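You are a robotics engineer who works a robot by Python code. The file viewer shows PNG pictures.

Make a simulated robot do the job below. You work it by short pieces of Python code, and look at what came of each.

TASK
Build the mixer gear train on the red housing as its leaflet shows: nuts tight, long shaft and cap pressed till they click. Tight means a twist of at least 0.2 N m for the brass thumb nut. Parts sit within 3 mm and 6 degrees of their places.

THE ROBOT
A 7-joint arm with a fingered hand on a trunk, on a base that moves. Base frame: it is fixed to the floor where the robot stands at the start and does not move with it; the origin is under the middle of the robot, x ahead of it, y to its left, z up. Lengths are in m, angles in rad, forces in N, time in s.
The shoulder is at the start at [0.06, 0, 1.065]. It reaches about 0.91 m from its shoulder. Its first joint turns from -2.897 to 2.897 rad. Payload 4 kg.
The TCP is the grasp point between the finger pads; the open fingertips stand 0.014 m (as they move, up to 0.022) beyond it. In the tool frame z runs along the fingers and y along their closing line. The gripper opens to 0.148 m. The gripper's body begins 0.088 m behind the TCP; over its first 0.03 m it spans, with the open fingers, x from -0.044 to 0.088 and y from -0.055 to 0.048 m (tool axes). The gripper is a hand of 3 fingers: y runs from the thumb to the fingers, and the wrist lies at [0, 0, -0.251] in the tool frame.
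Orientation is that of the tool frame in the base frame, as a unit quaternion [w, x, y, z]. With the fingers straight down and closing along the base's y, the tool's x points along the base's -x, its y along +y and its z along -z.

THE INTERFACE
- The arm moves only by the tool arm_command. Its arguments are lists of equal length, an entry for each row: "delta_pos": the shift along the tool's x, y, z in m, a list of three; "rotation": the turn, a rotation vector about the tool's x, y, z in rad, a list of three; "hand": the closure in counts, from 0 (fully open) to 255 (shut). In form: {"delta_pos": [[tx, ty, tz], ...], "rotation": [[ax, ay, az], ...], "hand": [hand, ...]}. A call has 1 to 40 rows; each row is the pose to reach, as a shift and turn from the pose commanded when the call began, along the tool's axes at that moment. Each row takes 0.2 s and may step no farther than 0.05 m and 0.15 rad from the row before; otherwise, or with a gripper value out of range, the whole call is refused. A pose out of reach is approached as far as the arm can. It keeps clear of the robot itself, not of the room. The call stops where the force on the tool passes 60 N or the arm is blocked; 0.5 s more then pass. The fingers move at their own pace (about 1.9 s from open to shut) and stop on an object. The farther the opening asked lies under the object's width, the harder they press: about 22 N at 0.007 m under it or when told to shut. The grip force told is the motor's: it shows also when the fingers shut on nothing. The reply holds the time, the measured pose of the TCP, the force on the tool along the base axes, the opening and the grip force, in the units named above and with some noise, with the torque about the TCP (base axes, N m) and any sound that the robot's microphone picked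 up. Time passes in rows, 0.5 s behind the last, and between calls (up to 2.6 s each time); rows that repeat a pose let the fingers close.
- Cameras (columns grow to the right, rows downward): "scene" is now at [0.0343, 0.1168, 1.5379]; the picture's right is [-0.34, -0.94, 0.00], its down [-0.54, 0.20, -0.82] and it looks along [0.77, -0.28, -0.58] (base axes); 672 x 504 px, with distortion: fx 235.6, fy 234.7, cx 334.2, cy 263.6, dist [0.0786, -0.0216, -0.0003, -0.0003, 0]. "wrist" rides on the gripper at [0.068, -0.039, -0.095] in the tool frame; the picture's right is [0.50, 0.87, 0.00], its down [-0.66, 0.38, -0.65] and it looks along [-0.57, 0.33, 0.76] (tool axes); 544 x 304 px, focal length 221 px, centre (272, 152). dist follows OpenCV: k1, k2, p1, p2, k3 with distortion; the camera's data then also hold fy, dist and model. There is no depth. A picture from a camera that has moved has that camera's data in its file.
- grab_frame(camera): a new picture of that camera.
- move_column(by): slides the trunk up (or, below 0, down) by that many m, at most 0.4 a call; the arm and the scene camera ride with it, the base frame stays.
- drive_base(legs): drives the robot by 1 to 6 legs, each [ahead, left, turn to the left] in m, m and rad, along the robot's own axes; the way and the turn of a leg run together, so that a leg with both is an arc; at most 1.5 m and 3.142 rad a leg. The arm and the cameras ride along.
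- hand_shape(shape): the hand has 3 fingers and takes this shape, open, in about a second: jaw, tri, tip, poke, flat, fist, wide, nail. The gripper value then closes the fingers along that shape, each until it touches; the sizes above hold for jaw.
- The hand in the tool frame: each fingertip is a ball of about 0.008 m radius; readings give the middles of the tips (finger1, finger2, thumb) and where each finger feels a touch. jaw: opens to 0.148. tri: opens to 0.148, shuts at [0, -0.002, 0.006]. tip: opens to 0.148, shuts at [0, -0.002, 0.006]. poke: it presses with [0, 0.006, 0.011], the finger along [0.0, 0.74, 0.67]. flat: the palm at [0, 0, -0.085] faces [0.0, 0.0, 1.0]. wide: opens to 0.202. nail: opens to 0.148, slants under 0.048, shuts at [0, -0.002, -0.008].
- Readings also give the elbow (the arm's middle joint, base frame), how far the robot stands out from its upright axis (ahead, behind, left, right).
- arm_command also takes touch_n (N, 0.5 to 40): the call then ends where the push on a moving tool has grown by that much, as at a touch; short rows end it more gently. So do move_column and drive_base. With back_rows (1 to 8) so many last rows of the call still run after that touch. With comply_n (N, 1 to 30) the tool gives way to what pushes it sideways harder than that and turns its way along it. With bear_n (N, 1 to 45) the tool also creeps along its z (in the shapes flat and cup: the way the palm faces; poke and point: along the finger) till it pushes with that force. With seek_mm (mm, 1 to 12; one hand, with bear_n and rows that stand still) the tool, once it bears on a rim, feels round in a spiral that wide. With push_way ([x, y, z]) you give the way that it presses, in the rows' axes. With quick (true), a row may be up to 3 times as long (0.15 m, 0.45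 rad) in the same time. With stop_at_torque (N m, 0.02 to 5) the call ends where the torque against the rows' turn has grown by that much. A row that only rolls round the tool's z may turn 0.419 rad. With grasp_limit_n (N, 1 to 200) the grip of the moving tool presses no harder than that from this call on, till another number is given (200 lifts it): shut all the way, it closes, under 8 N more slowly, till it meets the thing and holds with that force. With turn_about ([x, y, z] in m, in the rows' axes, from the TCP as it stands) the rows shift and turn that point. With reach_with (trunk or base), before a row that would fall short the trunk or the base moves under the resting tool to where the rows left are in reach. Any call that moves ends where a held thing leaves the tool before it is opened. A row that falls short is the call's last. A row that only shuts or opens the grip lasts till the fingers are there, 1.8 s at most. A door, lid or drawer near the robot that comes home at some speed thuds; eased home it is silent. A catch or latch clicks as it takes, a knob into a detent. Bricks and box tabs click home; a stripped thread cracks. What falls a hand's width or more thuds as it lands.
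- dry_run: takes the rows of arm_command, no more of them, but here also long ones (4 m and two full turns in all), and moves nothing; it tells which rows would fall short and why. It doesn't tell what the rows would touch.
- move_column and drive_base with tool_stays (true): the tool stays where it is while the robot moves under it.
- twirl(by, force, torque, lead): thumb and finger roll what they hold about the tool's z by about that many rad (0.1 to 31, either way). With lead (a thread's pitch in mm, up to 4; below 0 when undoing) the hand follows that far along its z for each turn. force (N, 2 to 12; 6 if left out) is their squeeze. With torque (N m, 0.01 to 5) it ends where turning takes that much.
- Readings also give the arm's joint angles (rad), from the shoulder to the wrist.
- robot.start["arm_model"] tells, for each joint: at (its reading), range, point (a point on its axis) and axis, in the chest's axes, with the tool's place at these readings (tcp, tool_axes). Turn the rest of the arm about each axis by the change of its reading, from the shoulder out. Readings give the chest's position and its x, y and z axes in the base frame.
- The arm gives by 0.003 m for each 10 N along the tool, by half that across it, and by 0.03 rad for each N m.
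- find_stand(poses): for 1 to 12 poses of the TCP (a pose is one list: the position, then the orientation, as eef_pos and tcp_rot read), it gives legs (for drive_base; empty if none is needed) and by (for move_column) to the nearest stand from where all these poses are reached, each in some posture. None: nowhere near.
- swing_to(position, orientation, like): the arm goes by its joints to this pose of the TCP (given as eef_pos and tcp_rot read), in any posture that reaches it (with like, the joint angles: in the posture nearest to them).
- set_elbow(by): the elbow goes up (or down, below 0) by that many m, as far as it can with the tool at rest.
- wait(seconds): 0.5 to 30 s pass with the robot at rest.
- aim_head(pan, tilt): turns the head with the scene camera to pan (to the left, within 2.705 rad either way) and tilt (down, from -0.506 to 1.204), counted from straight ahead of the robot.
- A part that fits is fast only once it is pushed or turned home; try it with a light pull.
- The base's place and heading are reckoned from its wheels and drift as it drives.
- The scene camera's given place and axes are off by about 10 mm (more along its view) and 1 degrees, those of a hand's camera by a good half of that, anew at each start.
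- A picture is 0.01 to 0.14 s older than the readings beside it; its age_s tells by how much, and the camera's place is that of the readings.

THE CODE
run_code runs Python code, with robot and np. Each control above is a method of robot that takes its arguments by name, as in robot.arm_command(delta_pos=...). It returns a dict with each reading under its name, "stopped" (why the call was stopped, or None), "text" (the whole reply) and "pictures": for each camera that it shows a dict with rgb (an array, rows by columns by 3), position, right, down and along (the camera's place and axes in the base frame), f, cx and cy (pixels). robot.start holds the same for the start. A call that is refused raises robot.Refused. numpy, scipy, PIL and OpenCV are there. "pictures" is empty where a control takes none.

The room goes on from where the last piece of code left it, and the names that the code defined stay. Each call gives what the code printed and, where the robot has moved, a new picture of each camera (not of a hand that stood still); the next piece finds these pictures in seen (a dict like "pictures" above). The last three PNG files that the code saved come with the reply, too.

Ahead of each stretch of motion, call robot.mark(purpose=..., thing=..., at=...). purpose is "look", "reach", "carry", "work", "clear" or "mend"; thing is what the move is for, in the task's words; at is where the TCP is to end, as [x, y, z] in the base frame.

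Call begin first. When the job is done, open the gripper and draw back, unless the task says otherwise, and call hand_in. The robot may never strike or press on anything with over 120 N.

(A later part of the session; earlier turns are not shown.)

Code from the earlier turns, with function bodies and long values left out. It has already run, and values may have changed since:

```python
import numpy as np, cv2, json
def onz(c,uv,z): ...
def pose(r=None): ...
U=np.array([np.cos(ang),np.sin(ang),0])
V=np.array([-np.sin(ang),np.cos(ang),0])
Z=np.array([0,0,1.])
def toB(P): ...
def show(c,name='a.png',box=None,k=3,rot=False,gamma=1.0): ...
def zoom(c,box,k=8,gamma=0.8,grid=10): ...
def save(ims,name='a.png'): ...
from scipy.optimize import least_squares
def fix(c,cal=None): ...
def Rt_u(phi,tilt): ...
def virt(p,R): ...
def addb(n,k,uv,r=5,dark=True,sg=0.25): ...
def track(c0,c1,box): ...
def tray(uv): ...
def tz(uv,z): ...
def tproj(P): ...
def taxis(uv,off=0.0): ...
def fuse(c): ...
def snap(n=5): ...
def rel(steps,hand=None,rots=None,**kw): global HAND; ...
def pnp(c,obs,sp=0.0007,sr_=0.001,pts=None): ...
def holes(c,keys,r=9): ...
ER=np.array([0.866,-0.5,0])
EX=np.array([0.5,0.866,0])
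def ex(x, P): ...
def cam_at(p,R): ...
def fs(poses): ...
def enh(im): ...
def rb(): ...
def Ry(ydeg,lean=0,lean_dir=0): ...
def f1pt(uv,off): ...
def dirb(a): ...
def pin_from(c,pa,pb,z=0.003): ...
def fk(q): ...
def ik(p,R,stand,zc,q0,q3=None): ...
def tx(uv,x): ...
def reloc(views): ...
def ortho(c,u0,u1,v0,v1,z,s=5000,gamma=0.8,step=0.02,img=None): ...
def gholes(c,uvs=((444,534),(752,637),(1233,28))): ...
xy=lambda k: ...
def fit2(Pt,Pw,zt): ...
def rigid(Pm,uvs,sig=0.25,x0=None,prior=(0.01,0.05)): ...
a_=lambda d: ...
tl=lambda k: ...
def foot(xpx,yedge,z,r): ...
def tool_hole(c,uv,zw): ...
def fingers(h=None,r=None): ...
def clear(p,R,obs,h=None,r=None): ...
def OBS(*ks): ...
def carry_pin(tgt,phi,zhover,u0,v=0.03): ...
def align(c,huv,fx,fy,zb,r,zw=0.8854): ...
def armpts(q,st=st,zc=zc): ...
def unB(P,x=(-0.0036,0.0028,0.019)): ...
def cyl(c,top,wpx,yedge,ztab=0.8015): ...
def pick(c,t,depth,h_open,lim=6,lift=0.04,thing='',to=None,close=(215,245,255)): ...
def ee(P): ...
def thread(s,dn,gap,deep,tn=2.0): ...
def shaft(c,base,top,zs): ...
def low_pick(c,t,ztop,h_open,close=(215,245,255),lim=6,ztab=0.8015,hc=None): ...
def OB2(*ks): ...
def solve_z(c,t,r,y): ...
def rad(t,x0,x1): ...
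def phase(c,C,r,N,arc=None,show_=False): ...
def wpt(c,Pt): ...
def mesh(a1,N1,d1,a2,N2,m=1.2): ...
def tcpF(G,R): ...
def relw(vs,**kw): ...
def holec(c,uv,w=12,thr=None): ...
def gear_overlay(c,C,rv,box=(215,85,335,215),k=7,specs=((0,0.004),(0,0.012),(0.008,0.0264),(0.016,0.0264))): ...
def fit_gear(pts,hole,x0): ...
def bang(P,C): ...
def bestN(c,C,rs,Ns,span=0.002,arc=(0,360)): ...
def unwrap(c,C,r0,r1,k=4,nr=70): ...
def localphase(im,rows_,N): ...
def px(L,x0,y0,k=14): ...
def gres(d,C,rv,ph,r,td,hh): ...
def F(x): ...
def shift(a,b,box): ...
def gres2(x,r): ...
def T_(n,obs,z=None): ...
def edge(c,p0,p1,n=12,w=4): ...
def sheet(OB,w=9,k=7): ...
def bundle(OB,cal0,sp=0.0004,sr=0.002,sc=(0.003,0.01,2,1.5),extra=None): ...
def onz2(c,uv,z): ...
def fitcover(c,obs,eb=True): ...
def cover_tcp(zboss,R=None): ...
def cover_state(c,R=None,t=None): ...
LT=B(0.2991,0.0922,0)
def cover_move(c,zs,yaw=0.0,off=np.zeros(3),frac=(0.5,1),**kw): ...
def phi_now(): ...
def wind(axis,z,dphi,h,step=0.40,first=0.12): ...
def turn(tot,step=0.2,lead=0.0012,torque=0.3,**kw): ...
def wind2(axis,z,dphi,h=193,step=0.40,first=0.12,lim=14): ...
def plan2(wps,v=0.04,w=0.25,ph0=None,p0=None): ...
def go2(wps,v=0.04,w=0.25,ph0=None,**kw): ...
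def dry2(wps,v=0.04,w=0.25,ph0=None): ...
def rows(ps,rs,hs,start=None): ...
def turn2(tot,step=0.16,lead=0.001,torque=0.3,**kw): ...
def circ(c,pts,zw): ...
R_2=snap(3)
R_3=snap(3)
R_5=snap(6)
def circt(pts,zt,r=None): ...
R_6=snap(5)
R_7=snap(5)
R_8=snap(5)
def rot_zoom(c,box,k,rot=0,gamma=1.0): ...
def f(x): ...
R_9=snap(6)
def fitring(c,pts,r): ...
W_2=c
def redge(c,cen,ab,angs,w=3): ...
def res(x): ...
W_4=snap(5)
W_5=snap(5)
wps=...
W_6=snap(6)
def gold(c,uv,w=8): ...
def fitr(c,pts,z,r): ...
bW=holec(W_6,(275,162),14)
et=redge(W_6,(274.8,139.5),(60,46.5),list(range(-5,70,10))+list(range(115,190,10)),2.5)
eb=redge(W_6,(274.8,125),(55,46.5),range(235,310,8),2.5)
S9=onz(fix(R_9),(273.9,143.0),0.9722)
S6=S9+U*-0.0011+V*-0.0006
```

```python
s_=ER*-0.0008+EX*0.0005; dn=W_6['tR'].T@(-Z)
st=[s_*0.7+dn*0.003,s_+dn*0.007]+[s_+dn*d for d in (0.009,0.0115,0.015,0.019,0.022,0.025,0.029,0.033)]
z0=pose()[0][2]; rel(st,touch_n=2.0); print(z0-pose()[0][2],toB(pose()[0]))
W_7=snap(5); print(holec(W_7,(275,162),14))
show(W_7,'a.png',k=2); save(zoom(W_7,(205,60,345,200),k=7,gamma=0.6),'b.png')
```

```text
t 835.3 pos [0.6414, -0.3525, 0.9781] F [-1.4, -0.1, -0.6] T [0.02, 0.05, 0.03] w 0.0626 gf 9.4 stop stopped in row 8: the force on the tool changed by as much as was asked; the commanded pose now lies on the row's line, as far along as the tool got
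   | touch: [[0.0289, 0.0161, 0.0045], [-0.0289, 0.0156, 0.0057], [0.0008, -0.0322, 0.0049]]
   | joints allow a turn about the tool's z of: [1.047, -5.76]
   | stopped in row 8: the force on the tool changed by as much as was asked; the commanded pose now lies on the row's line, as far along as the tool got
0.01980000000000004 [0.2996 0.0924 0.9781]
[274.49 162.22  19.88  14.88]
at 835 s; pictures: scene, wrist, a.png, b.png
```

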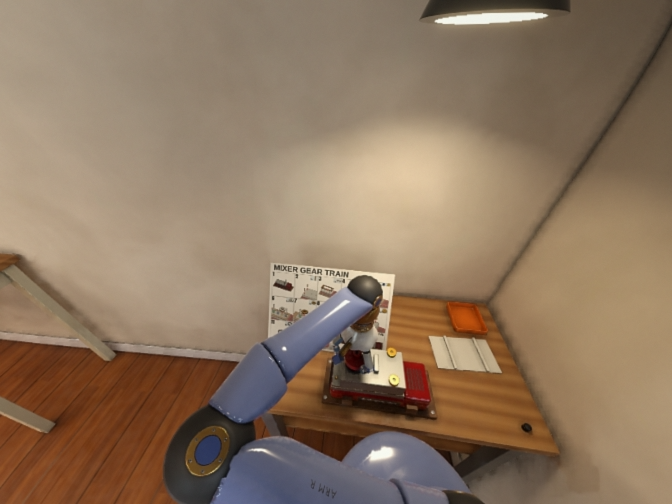

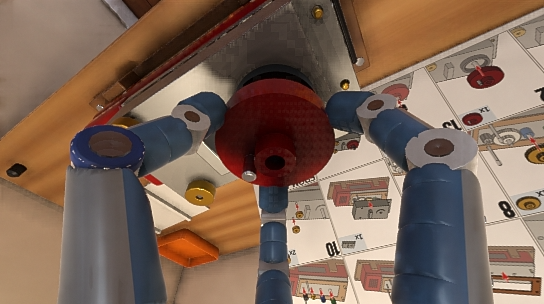

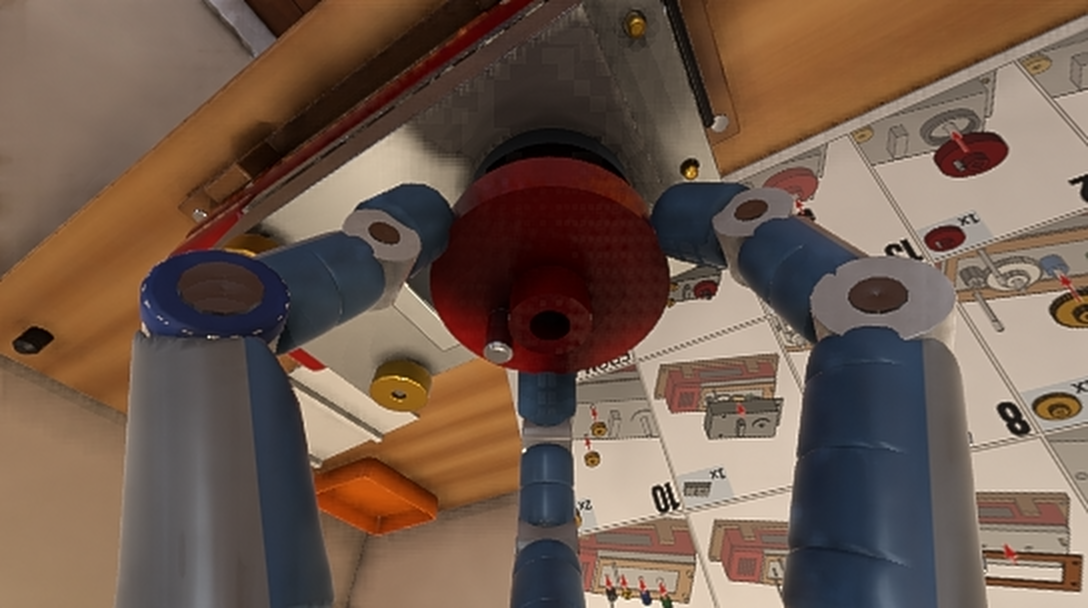

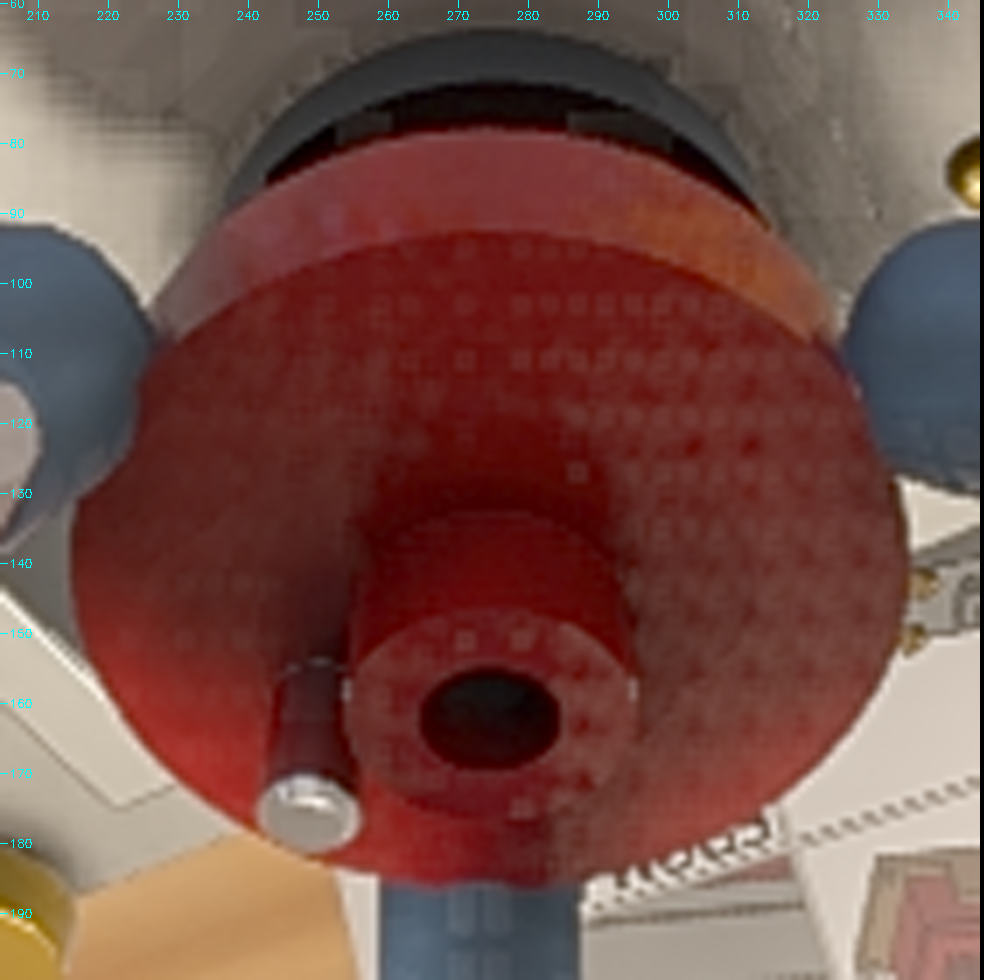

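```python
def lm(c_,d1,d2,nut,cen,ab):
    a=[toB(onz(fix(c_),gold(c_,d),0.905))[:2] for d in(d1,d2)];e=redge(c_,cen,ab,range(232,312,7),2.5)
    o=np.array(a+[toB(onz(fix(c_),holec(c_,nut,5)[:2],0.947))[:2],fitr(c_,e,0.9315,0.0287)[0]]);return o
L9=lm(R_9,(313.5,12.5),(343.3,83.5),(201.3,200),(273.7,103),(41,38.5))
L7=lm(W_7,(318,12),(344.5,84),(199,197),(276,102),(41,38.3))
print(np.round((L7-L9)*1e3,2))
d=(L7-L9).mean(0);S7=S9+U*d[0]+V*d[1];print(ee((S7-W_7['tp'])@W_7['tR']),W_7['tR'][:,2])
et=redge(W_7,(274.6,139.5),(60,46.5),list(range(-5,70,10))+list(range(115,190,10)),2.5); eb=redge(W_7,(274.8,124.5),(55,46.5),range(235,310,8),2.5)
for nm,p_,z_ in(('top',et,0.0),('bot',eb,0.0172)):
    P=np.array([tz(uv,z_) for uv in p_]);so=least_squares(lambda x:np.linalg.norm(P[:,:2]-x,axis=1)-0.0336,[0,0]);print(nm,ee(np.r_[so.x,z_]),np.round(so.fun*1e3,1))
print('bore',ee(tz(holec(W_7,(275,162),14)[:2],-0.0122)))
```

```text
[[-1.18  0.27]
 [-0.97  0.27]
 [-2.31 -0.6 ]
 [-1.4   0.4 ]]
ER 0.30 EX 1.10 z 5.80 [ 0.0034  0.0063 -1.    ]
top ER -0.38 EX -0.04 z 0.00 [ 0.2  0.2  0.2  0.  -0.1 -0.   0.9 -0.1 -0.1 -0.3 -0.2 -0.1 -0.1  1.2  0.3  0.4]
bot ER 0.38 EX -0.13 z 17.20 [ 0.   0.   0.   0.1 -0.  -0.1 -0.1 -0.   0.   0.1]
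bore ER 0.56 EX -0.13 z -12.20
at 835 s; pictures: none, as the robot has not moved
```

```python
s_=EX*0.001; dn=W_7['tR'].T@(-Z)
st=[s_*0.7,s_+dn*0.001]+[s_+dn*d for d in (0.003,0.006,0.010,0.014,0.017,0.020,0.024,0.027,0.029,0.031)]
z0=pose()[0][2]; rel(st,touch_n=3.0); print(z0-pose()[0][2],toB(pose()[0]))
W_8=snap(5); print(holec(W_8,(275,162),14))
show(W_8,'a.png',k=2); save(zoom(W_8,(205,60,345,200),k=7,gamma=0.6),'b.png')
```

```text
t 836.6 pos [0.6418, -0.3529, 0.9758] F [0.1, 0.0, -0.4] T [0.03, -0.04, 0.0] w 0.0626 gf 10.7 stop stopped in row 4: the force on the tool changed by as much as was asked; the commanded pose now lies on the row's line, as far along as the tool got
   | touch: [[0.0297, 0.0165, 0.0056], [-0.0304, 0.0155, 0.0058], [0.0004, -0.0327, 0.0049]]
   | joints allow a turn about the tool's z of: [1.047, -5.76]
   | stopped in row 4: the force on the tool changed by as much as was asked; the commanded pose now lies on the row's line, as far along as the tool got
0.0022999999999999687 [0.3002 0.0922 0.9758]
[273.93 162.14  20.5   14.88]
at 837 s; pictures: scene, wrist, a.png, b.png
```

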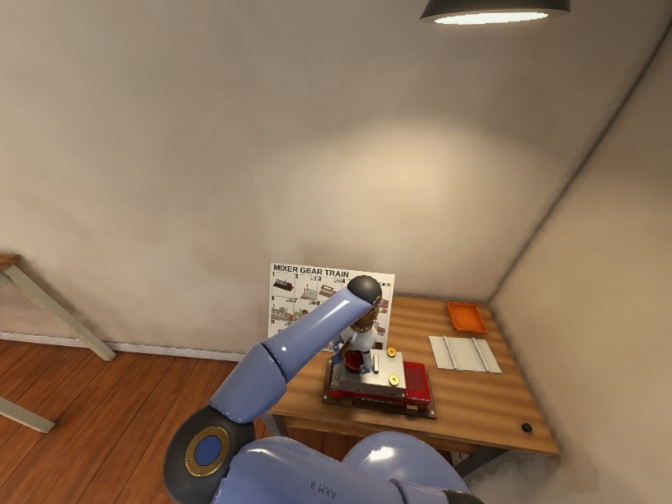

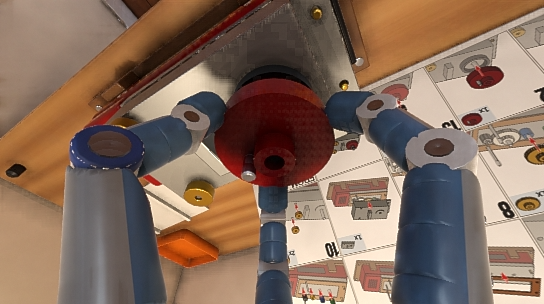

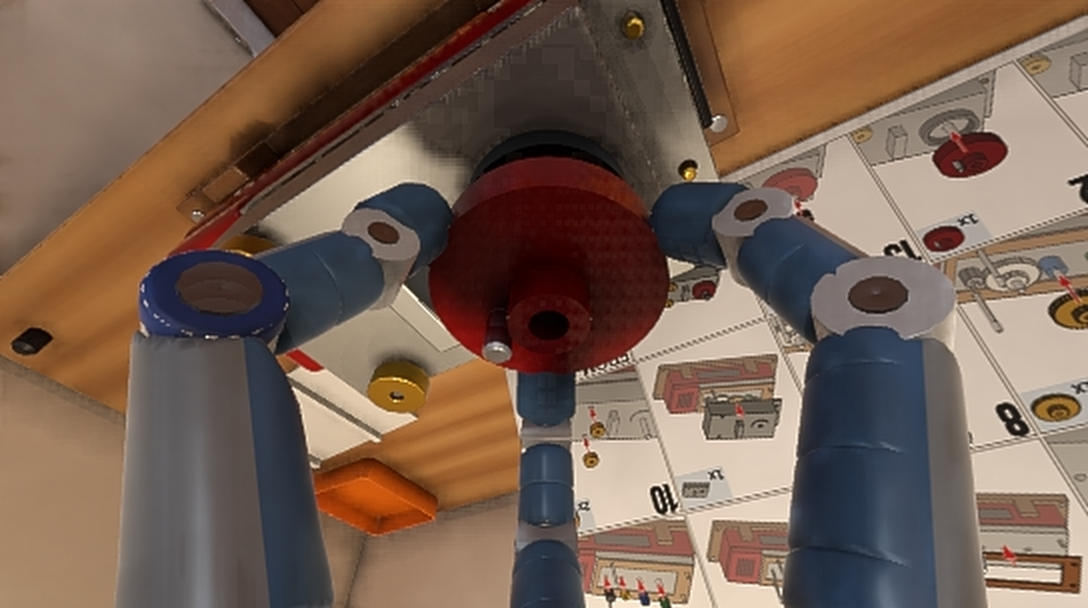

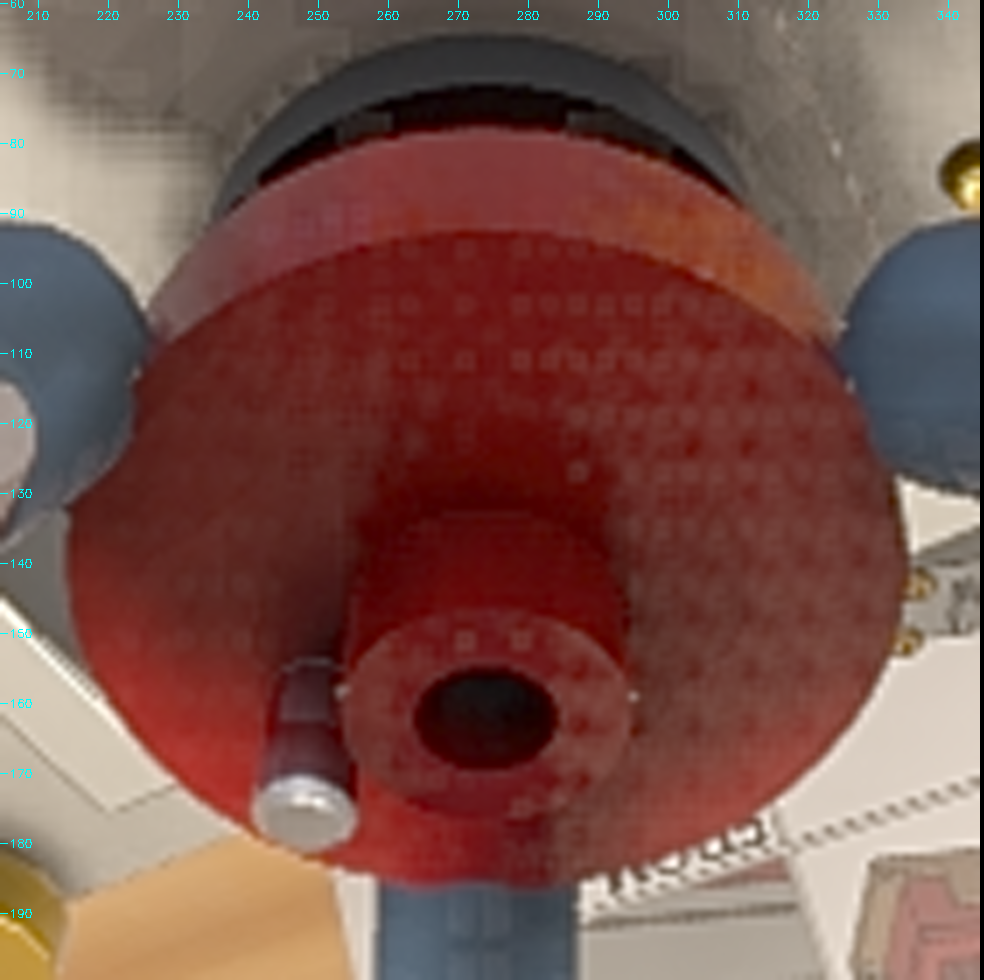

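```python
s_=EX*-0.0003; dn=W_8['tR'].T@(-Z)
st=[s_+dn*d for d in (0.002,0.005,0.009,0.012,0.015,0.018,0.022,0.025,0.027,0.029)]
z0=pose()[0][2]; rel(st,touch_n=5.0); print(z0-pose()[0][2],toB(pose()[0]))
W_9=snap(5); print(holec(W_9,(275,162),14))
show(W_9,'a.png',k=2); save(zoom(W_9,(205,60,345,200),k=7,gamma=0.6),'b.png')
```

```text
t 838.6 pos [0.6398, -0.3519, 0.9609] F [-0.4, -0.2, 2.0] T [-0.04, 0.04, -0.03] w 0.0628 gf 10.5 stop stopped in row 7: the force on the tool changed by as much as was asked; the commanded pose now lies on the row's line, as far along as the tool got
   | touch: [[0.0291, 0.016, 0.0052], [-0.0289, 0.0159, 0.0054], [0.0002, -0.033, 0.0055]]
   | joints allow a turn about the tool's z of: [1.047, -5.76]
   | stopped in row 7: the force on the tool changed by as much as was asked; the commanded pose now lies on the row's line, as far along as the tool got
0.014900000000000024 [0.2979 0.0923 0.9609]
[275.1  161.45  19.88  11.12]
at 839 s; pictures: scene, wrist, a.png, b.png
```

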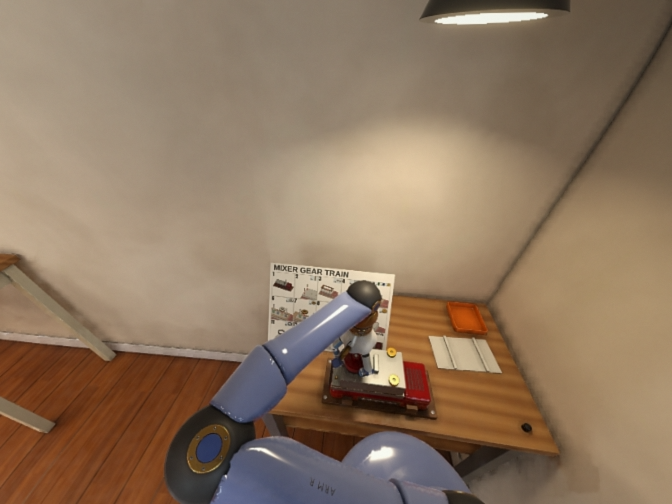

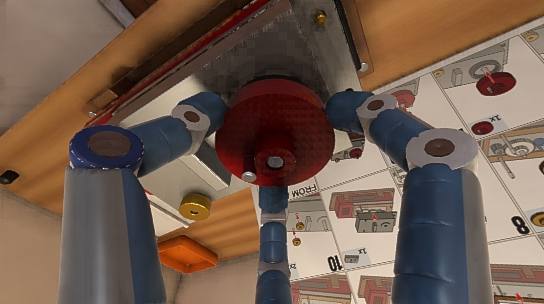

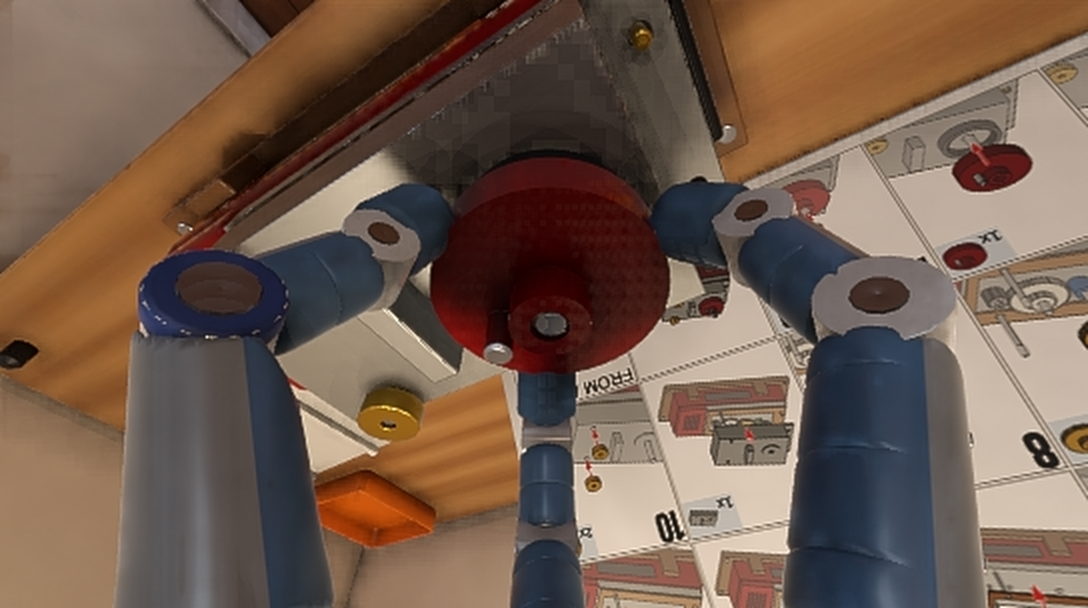

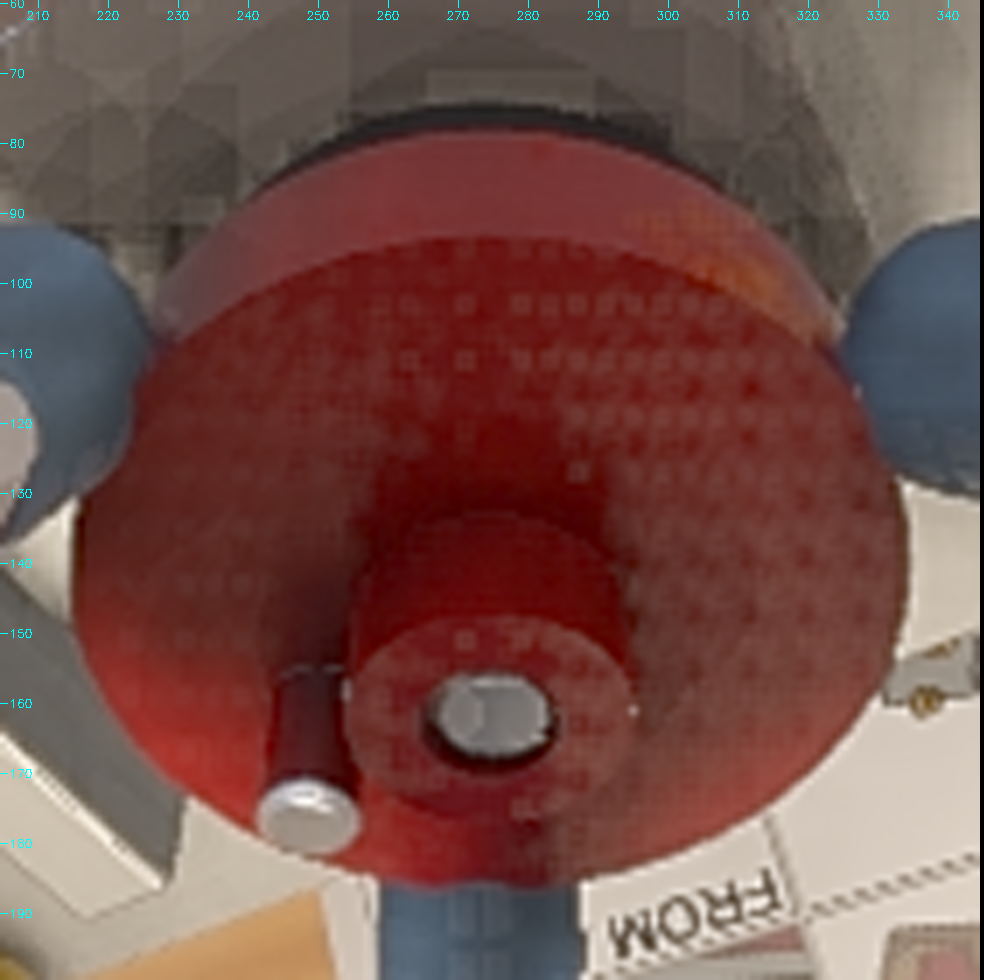

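```python
def zr(c,box,k=10,g=1.0): return np.ascontiguousarray(zoom(c,box,k=k,gamma=g,grid=0)[::-1,::-1])
save([zr(W_4,(275,225,345,300)),zr(W_5,(275,200,345,275))],'a.png')
save([zr(W_2,(355,155,425,225)),zr(W_9,(455,45,530,110))],'b.png')
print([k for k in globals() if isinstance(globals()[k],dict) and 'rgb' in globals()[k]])
```

```text
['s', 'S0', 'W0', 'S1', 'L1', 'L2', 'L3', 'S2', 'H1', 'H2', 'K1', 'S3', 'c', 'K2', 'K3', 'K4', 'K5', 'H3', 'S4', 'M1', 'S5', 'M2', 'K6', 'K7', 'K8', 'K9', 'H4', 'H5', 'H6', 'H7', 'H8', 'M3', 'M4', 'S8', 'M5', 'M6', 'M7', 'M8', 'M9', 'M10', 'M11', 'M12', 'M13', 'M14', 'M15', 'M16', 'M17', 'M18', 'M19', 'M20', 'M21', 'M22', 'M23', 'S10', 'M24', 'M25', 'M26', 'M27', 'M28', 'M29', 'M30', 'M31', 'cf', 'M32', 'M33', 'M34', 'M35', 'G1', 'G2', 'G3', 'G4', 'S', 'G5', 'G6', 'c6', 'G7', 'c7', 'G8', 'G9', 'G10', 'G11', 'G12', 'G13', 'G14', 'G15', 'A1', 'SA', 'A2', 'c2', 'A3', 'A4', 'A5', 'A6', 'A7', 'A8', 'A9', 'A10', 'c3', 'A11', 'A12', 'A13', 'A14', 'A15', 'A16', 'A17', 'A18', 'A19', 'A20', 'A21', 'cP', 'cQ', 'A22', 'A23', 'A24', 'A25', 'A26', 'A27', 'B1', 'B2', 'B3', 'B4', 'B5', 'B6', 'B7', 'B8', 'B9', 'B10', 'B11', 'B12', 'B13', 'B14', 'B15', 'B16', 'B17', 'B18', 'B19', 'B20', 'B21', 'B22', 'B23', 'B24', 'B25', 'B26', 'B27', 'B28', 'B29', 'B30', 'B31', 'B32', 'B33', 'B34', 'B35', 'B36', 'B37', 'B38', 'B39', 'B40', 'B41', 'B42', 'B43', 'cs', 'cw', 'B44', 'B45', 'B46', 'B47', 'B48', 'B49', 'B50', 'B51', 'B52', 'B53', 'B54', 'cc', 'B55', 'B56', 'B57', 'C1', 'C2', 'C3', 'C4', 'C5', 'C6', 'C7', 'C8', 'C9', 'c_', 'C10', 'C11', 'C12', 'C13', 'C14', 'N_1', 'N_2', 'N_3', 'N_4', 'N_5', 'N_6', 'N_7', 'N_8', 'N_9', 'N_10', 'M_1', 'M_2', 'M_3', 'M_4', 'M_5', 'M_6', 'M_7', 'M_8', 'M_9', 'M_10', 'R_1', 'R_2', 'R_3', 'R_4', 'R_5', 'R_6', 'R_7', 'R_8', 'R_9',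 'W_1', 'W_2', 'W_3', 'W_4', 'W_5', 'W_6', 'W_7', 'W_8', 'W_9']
at 839 s; pictures: a.png, b.png
```

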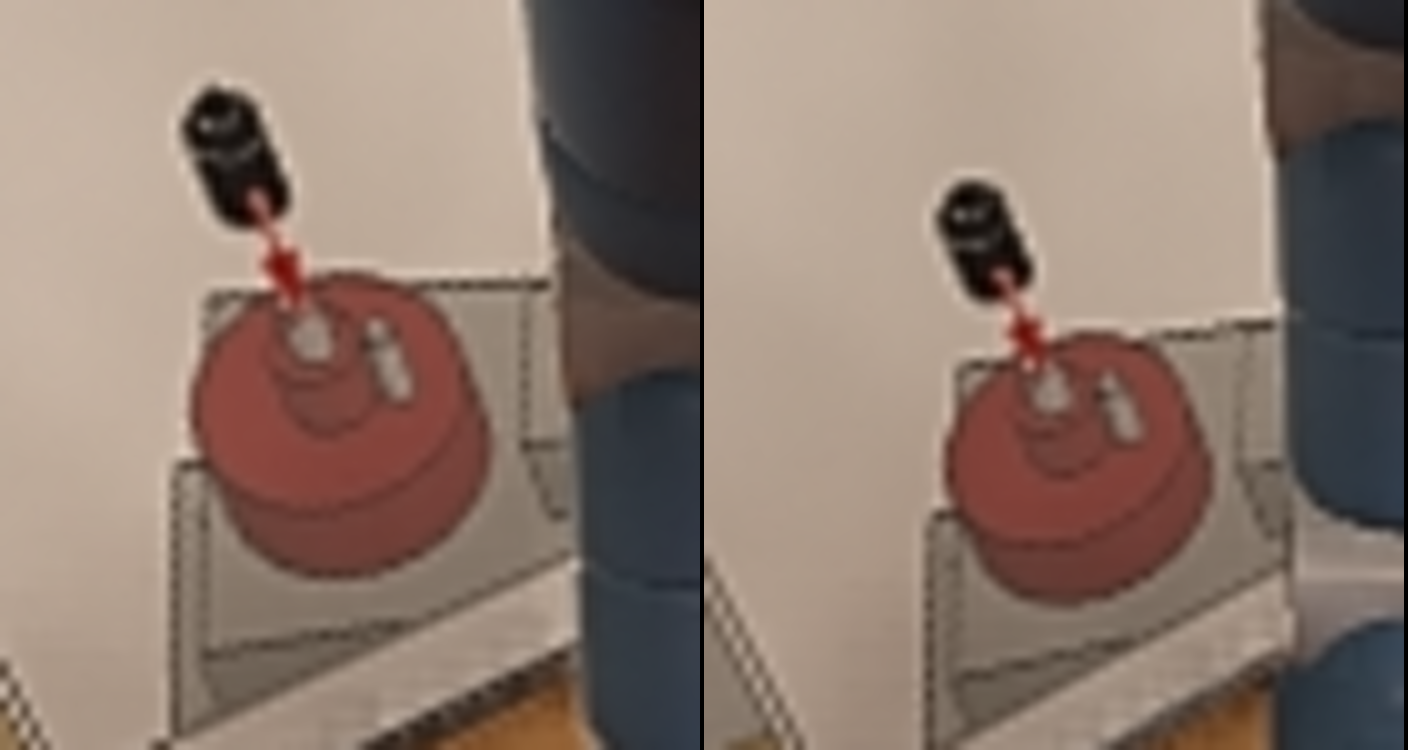

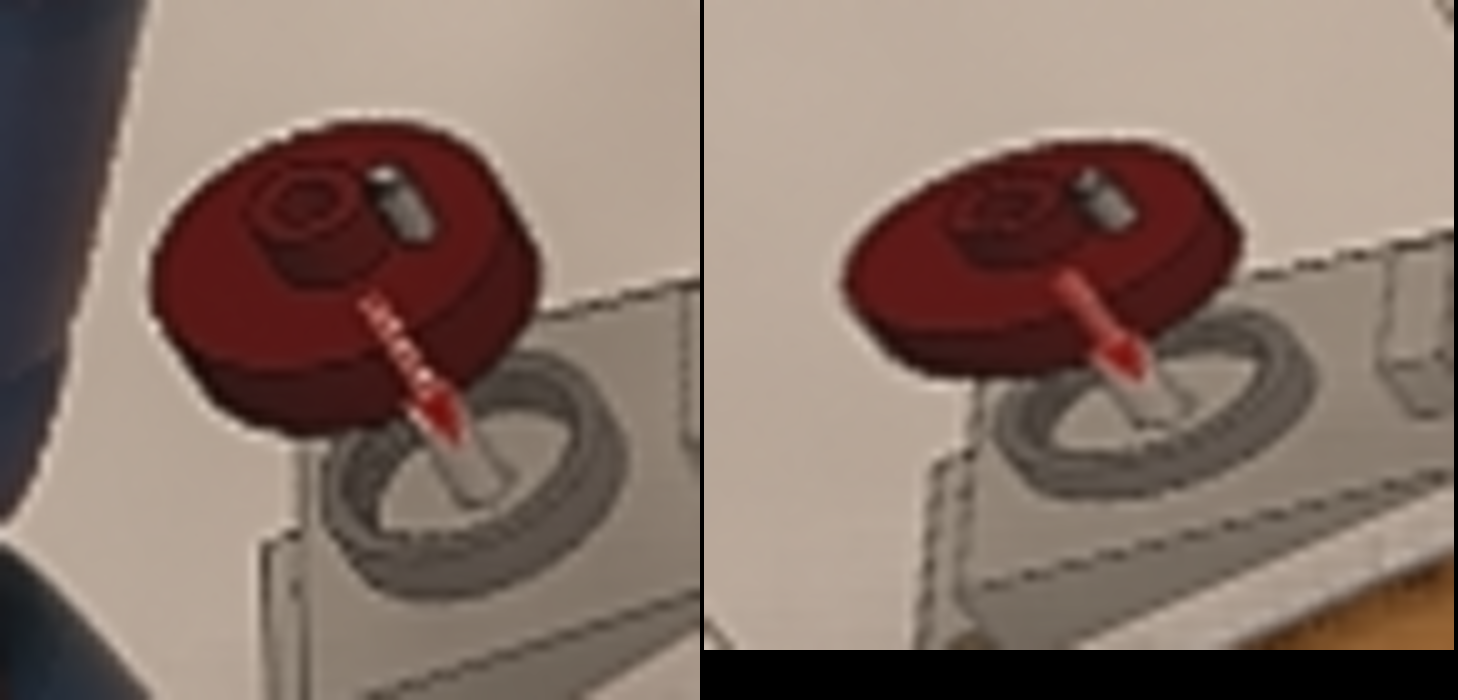

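```python
save(zoom(R_9,(222,55,326,159),k=10,gamma=0.55),'a.png')
save(zoom(R_8,(215,75,335,195),k=9,gamma=0.55),'b.png')
rt=redge(R_9,(273.8,110),(43,38),list(range(-10,70,10))+list(range(110,200,10)),2.5)
rb=redge(R_9,(273.7,103),(41,38.5),range(222,322,7),2.5)
cf=fix(R_9)
def res(x):
    f=lambda pts,z:[np.linalg.norm(toB(onz(cf,p,z))[:2]-x[:2])-x[2] for p in pts]
    return np.r_[f(rt,x[3]),f(rb,0.9315)]*1e3
for zt in (0.9425,0.9435,0.9445):
    P=np.array([toB(onz(cf,p,zt))[:2] for p in rt]);so=least_squares(lambda x:np.linalg.norm(P-x[:2],axis=1)-x[2],[.299,.092,.028]);print(zt,np.round(so.x,4),np.round(so.fun*1e3,1))
```

```text
0.9425 [0.2998 0.0916 0.0295] [ 0.1 -0.1  0.   0.1  0.  -0.  -0.  -0.1  0.1  0.   0.   0.  -0.  -0.   0.  -0.1  0. ]
0.9435 [0.2996 0.0911 0.0293] [ 0.1 -0.1  0.   0.1  0.  -0.  -0.  -0.1  0.1  0.   0.   0.  -0.  -0.   0.  -0.1  0. ]
0.9445 [0.2993 0.0906 0.0291] [ 0.1 -0.1  0.   0.1  0.  -0.  -0.  -0.1  0.1  0.   0.   0.  -0.  -0.   0.  -0.1  0. ]
at 839 s; pictures: a.png, b.png
```

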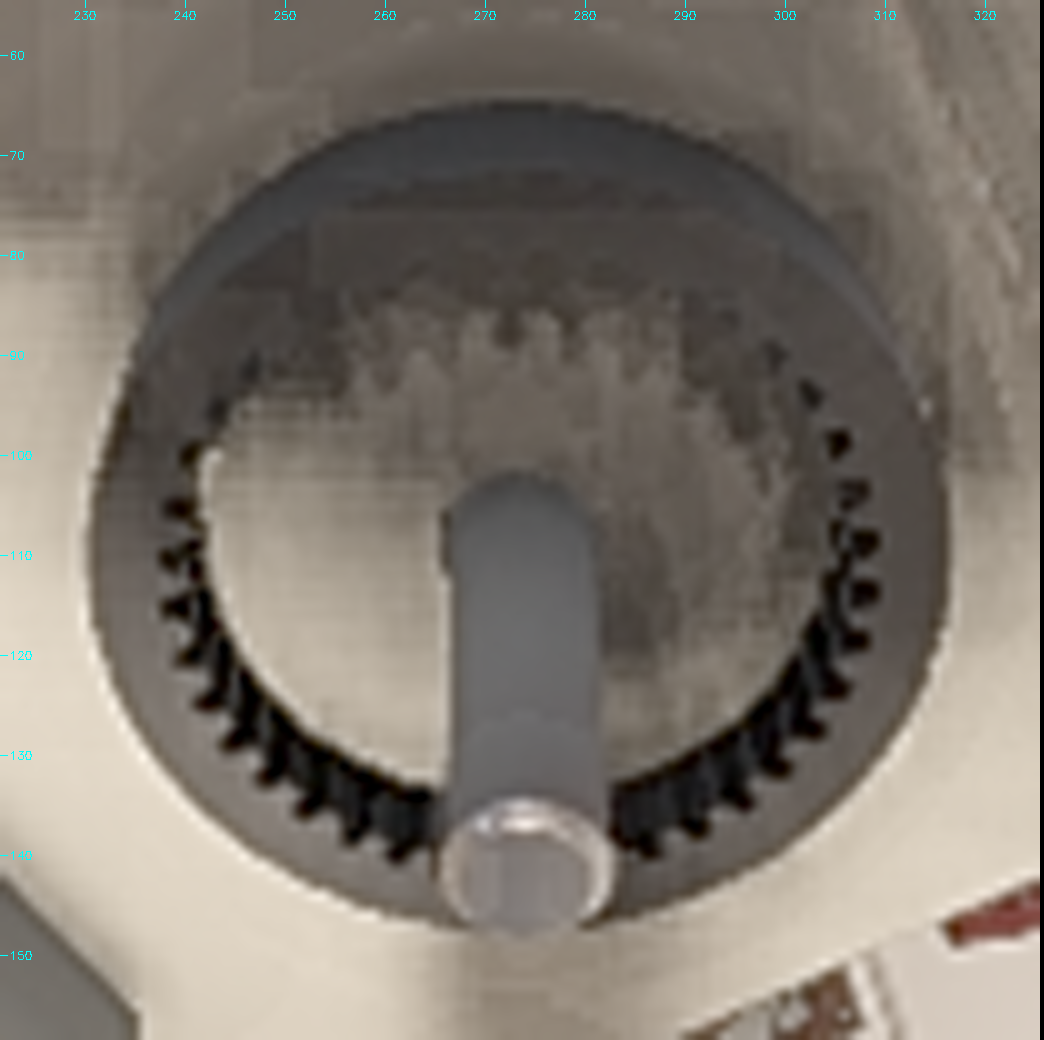

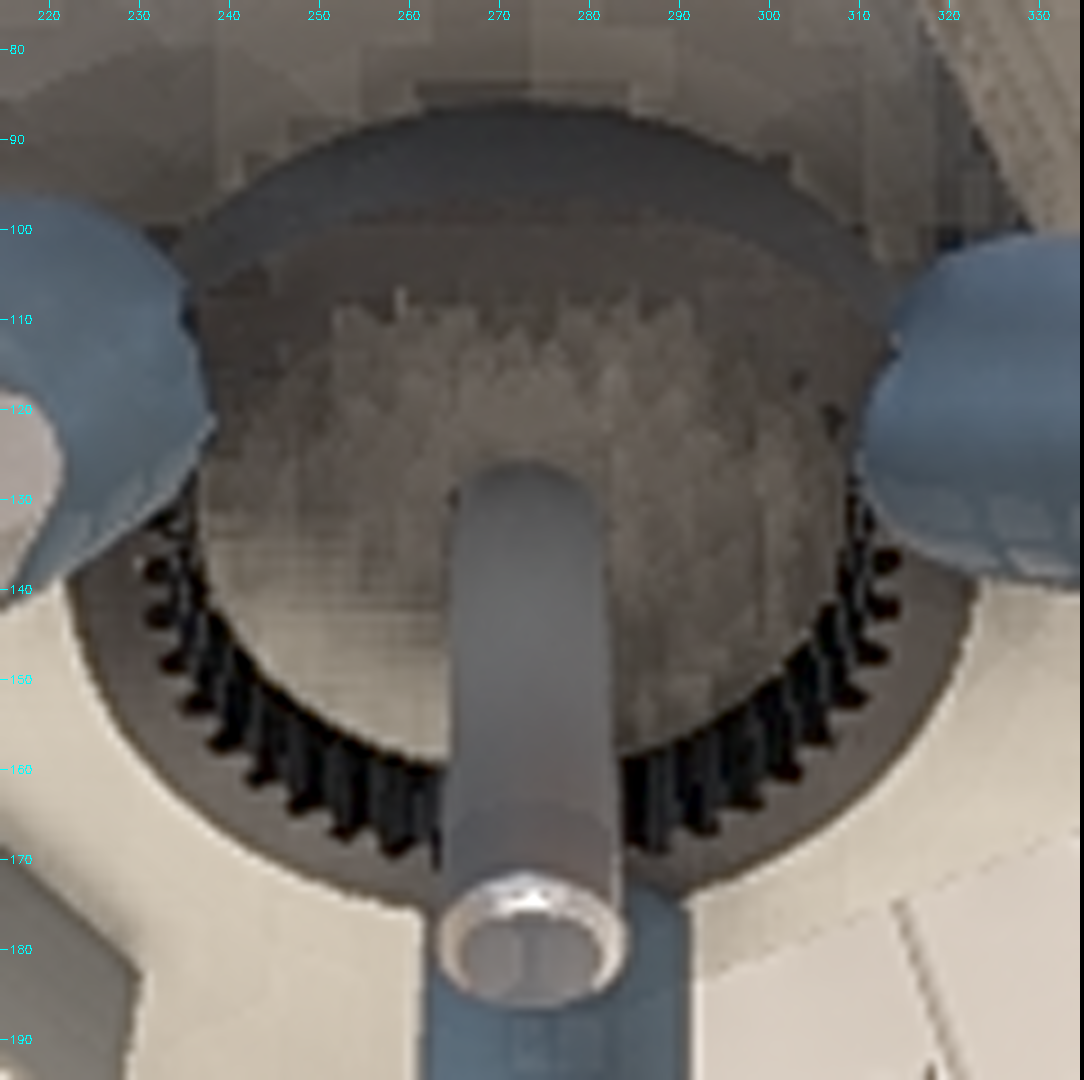

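```python
f=robot.grab_frame(camera='wrist'); print(f.keys()); print(f.get('text'))
rt2=np.vstack([rt,[(273.6,71.8)]])
def res(x):
    f=lambda pts,z:[np.linalg.norm(toB(onz(cf,p,z))[:2]-x[:2])-x[2] for p in pts]
    return np.r_[f(rt2,x[3]),f(rb,0.9315)]*1e3
so=least_squares(res,[.299,.092,.029,.943]);print('ring',np.round(so.x,4),np.round(so.fun,1))
bo=redge(R_9,(273.6,103),(32,30.7),[60,66,72,112,120,130,140,150,160,170,180],2)
for zb in (0.934,0.935,0.936):
    P=np.array([toB(onz(cf,p,zb))[:2] for p in bo]);s2=least_squares(lambda x:np.linalg.norm(P-x[:2],axis=1)-x[2],[.299,.092,.02]);
    ft=redge(R_9,(273.8,108),(7,6.6),range(200,345,15),1.5)
    print(zb,'boss',np.round(s2.x,4),np.round(s2.fun*1e3,1),'foot',fitr(R_9,ft,zb,0.005)[0])
print('wheel top in W9',ee(tz(np.array([274.5,162.3]),-0.0122)), 'shaft top',ee(tz(np.array([275.0,161.7]),0.9609-0.9722)))
```

```text
dict_keys(['stopped', 'text', 'taken', 'pictures'])
taken
ring [0.2994 0.0909 0.0292 0.9439] [ 0.1 -0.1  0.   0.   0.  -0.1 -0.  -0.1  0.1  0.   0.   0.  -0.  -0.   0.  -0.1  0.   0.1 -0.  -0.1  0.   0.1 -0.  -0.   0.  -0.   0.  -0.  -0.
  0.   0.   0.   0. ]
0.934 boss [0.3001 0.0919 0.0224] [-0.  -0.   0.   0.1 -0.   0.2 -0.1 -0.  -0.1 -0.4  0.4] foot [0.2995 0.0913]
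0.935 boss [0.2998 0.0914 0.0223] [-0.  -0.   0.   0.1 -0.   0.2 -0.1 -0.  -0.1 -0.4  0.4] foot [0.2993 0.0908]
0.936 boss [0.2995 0.0909 0.0221] [-0.  -0.   0.   0.1 -0.   0.2 -0.1 -0.  -0.1 -0.4  0.4] foot [0.299  0.0903]
wheel top in W9 ER 0.50 EX -0.13 z -12.20 shaft top ER 0.08 EX 0.15 z -11.30
at 839 s; pictures: none, as the robot has not moved
```

```python
for n in ['R_1','R_2','R_3','R_4','R_5','R_6','R_7','R_8']:
    c_=globals()[n]; print(n,toB(c_['tp']),round(bang(c_['tp']-c_['tR']@ER,c_['tp']),1))
save([zoom(R_3,(215,70,335,195),k=6,gamma=0.6),zoom(R_5,(215,40,335,195),k=5,gamma=0.6)],'a.png')
save([zoom(R_6,(215,70,335,195),k=6,gamma=0.6),zoom(R_7,(215,70,335,195),k=6,gamma=0.6)],'b.png')
save([zoom(R_2,(215,40,335,165),k=8,gamma=0.6)],'c.png')
```

```text
R_1 [0.6063 0.0678 0.8605] 58.9
R_2 [0.6023 0.0709 0.8151] 58.9
R_3 [0.6018 0.0713 0.815 ] 58.9
R_4 [0.6028 0.0699 0.8432] 58.9
R_5 [0.2975 0.0941 0.9569] 59.7
R_6 [0.2977 0.0943 0.9489] 59.7
R_7 [0.2979 0.0918 0.9486] 59.7
R_8 [0.298  0.0925 0.9474] 59.7
at 839 s; pictures: a.png, b.png, c.png
```

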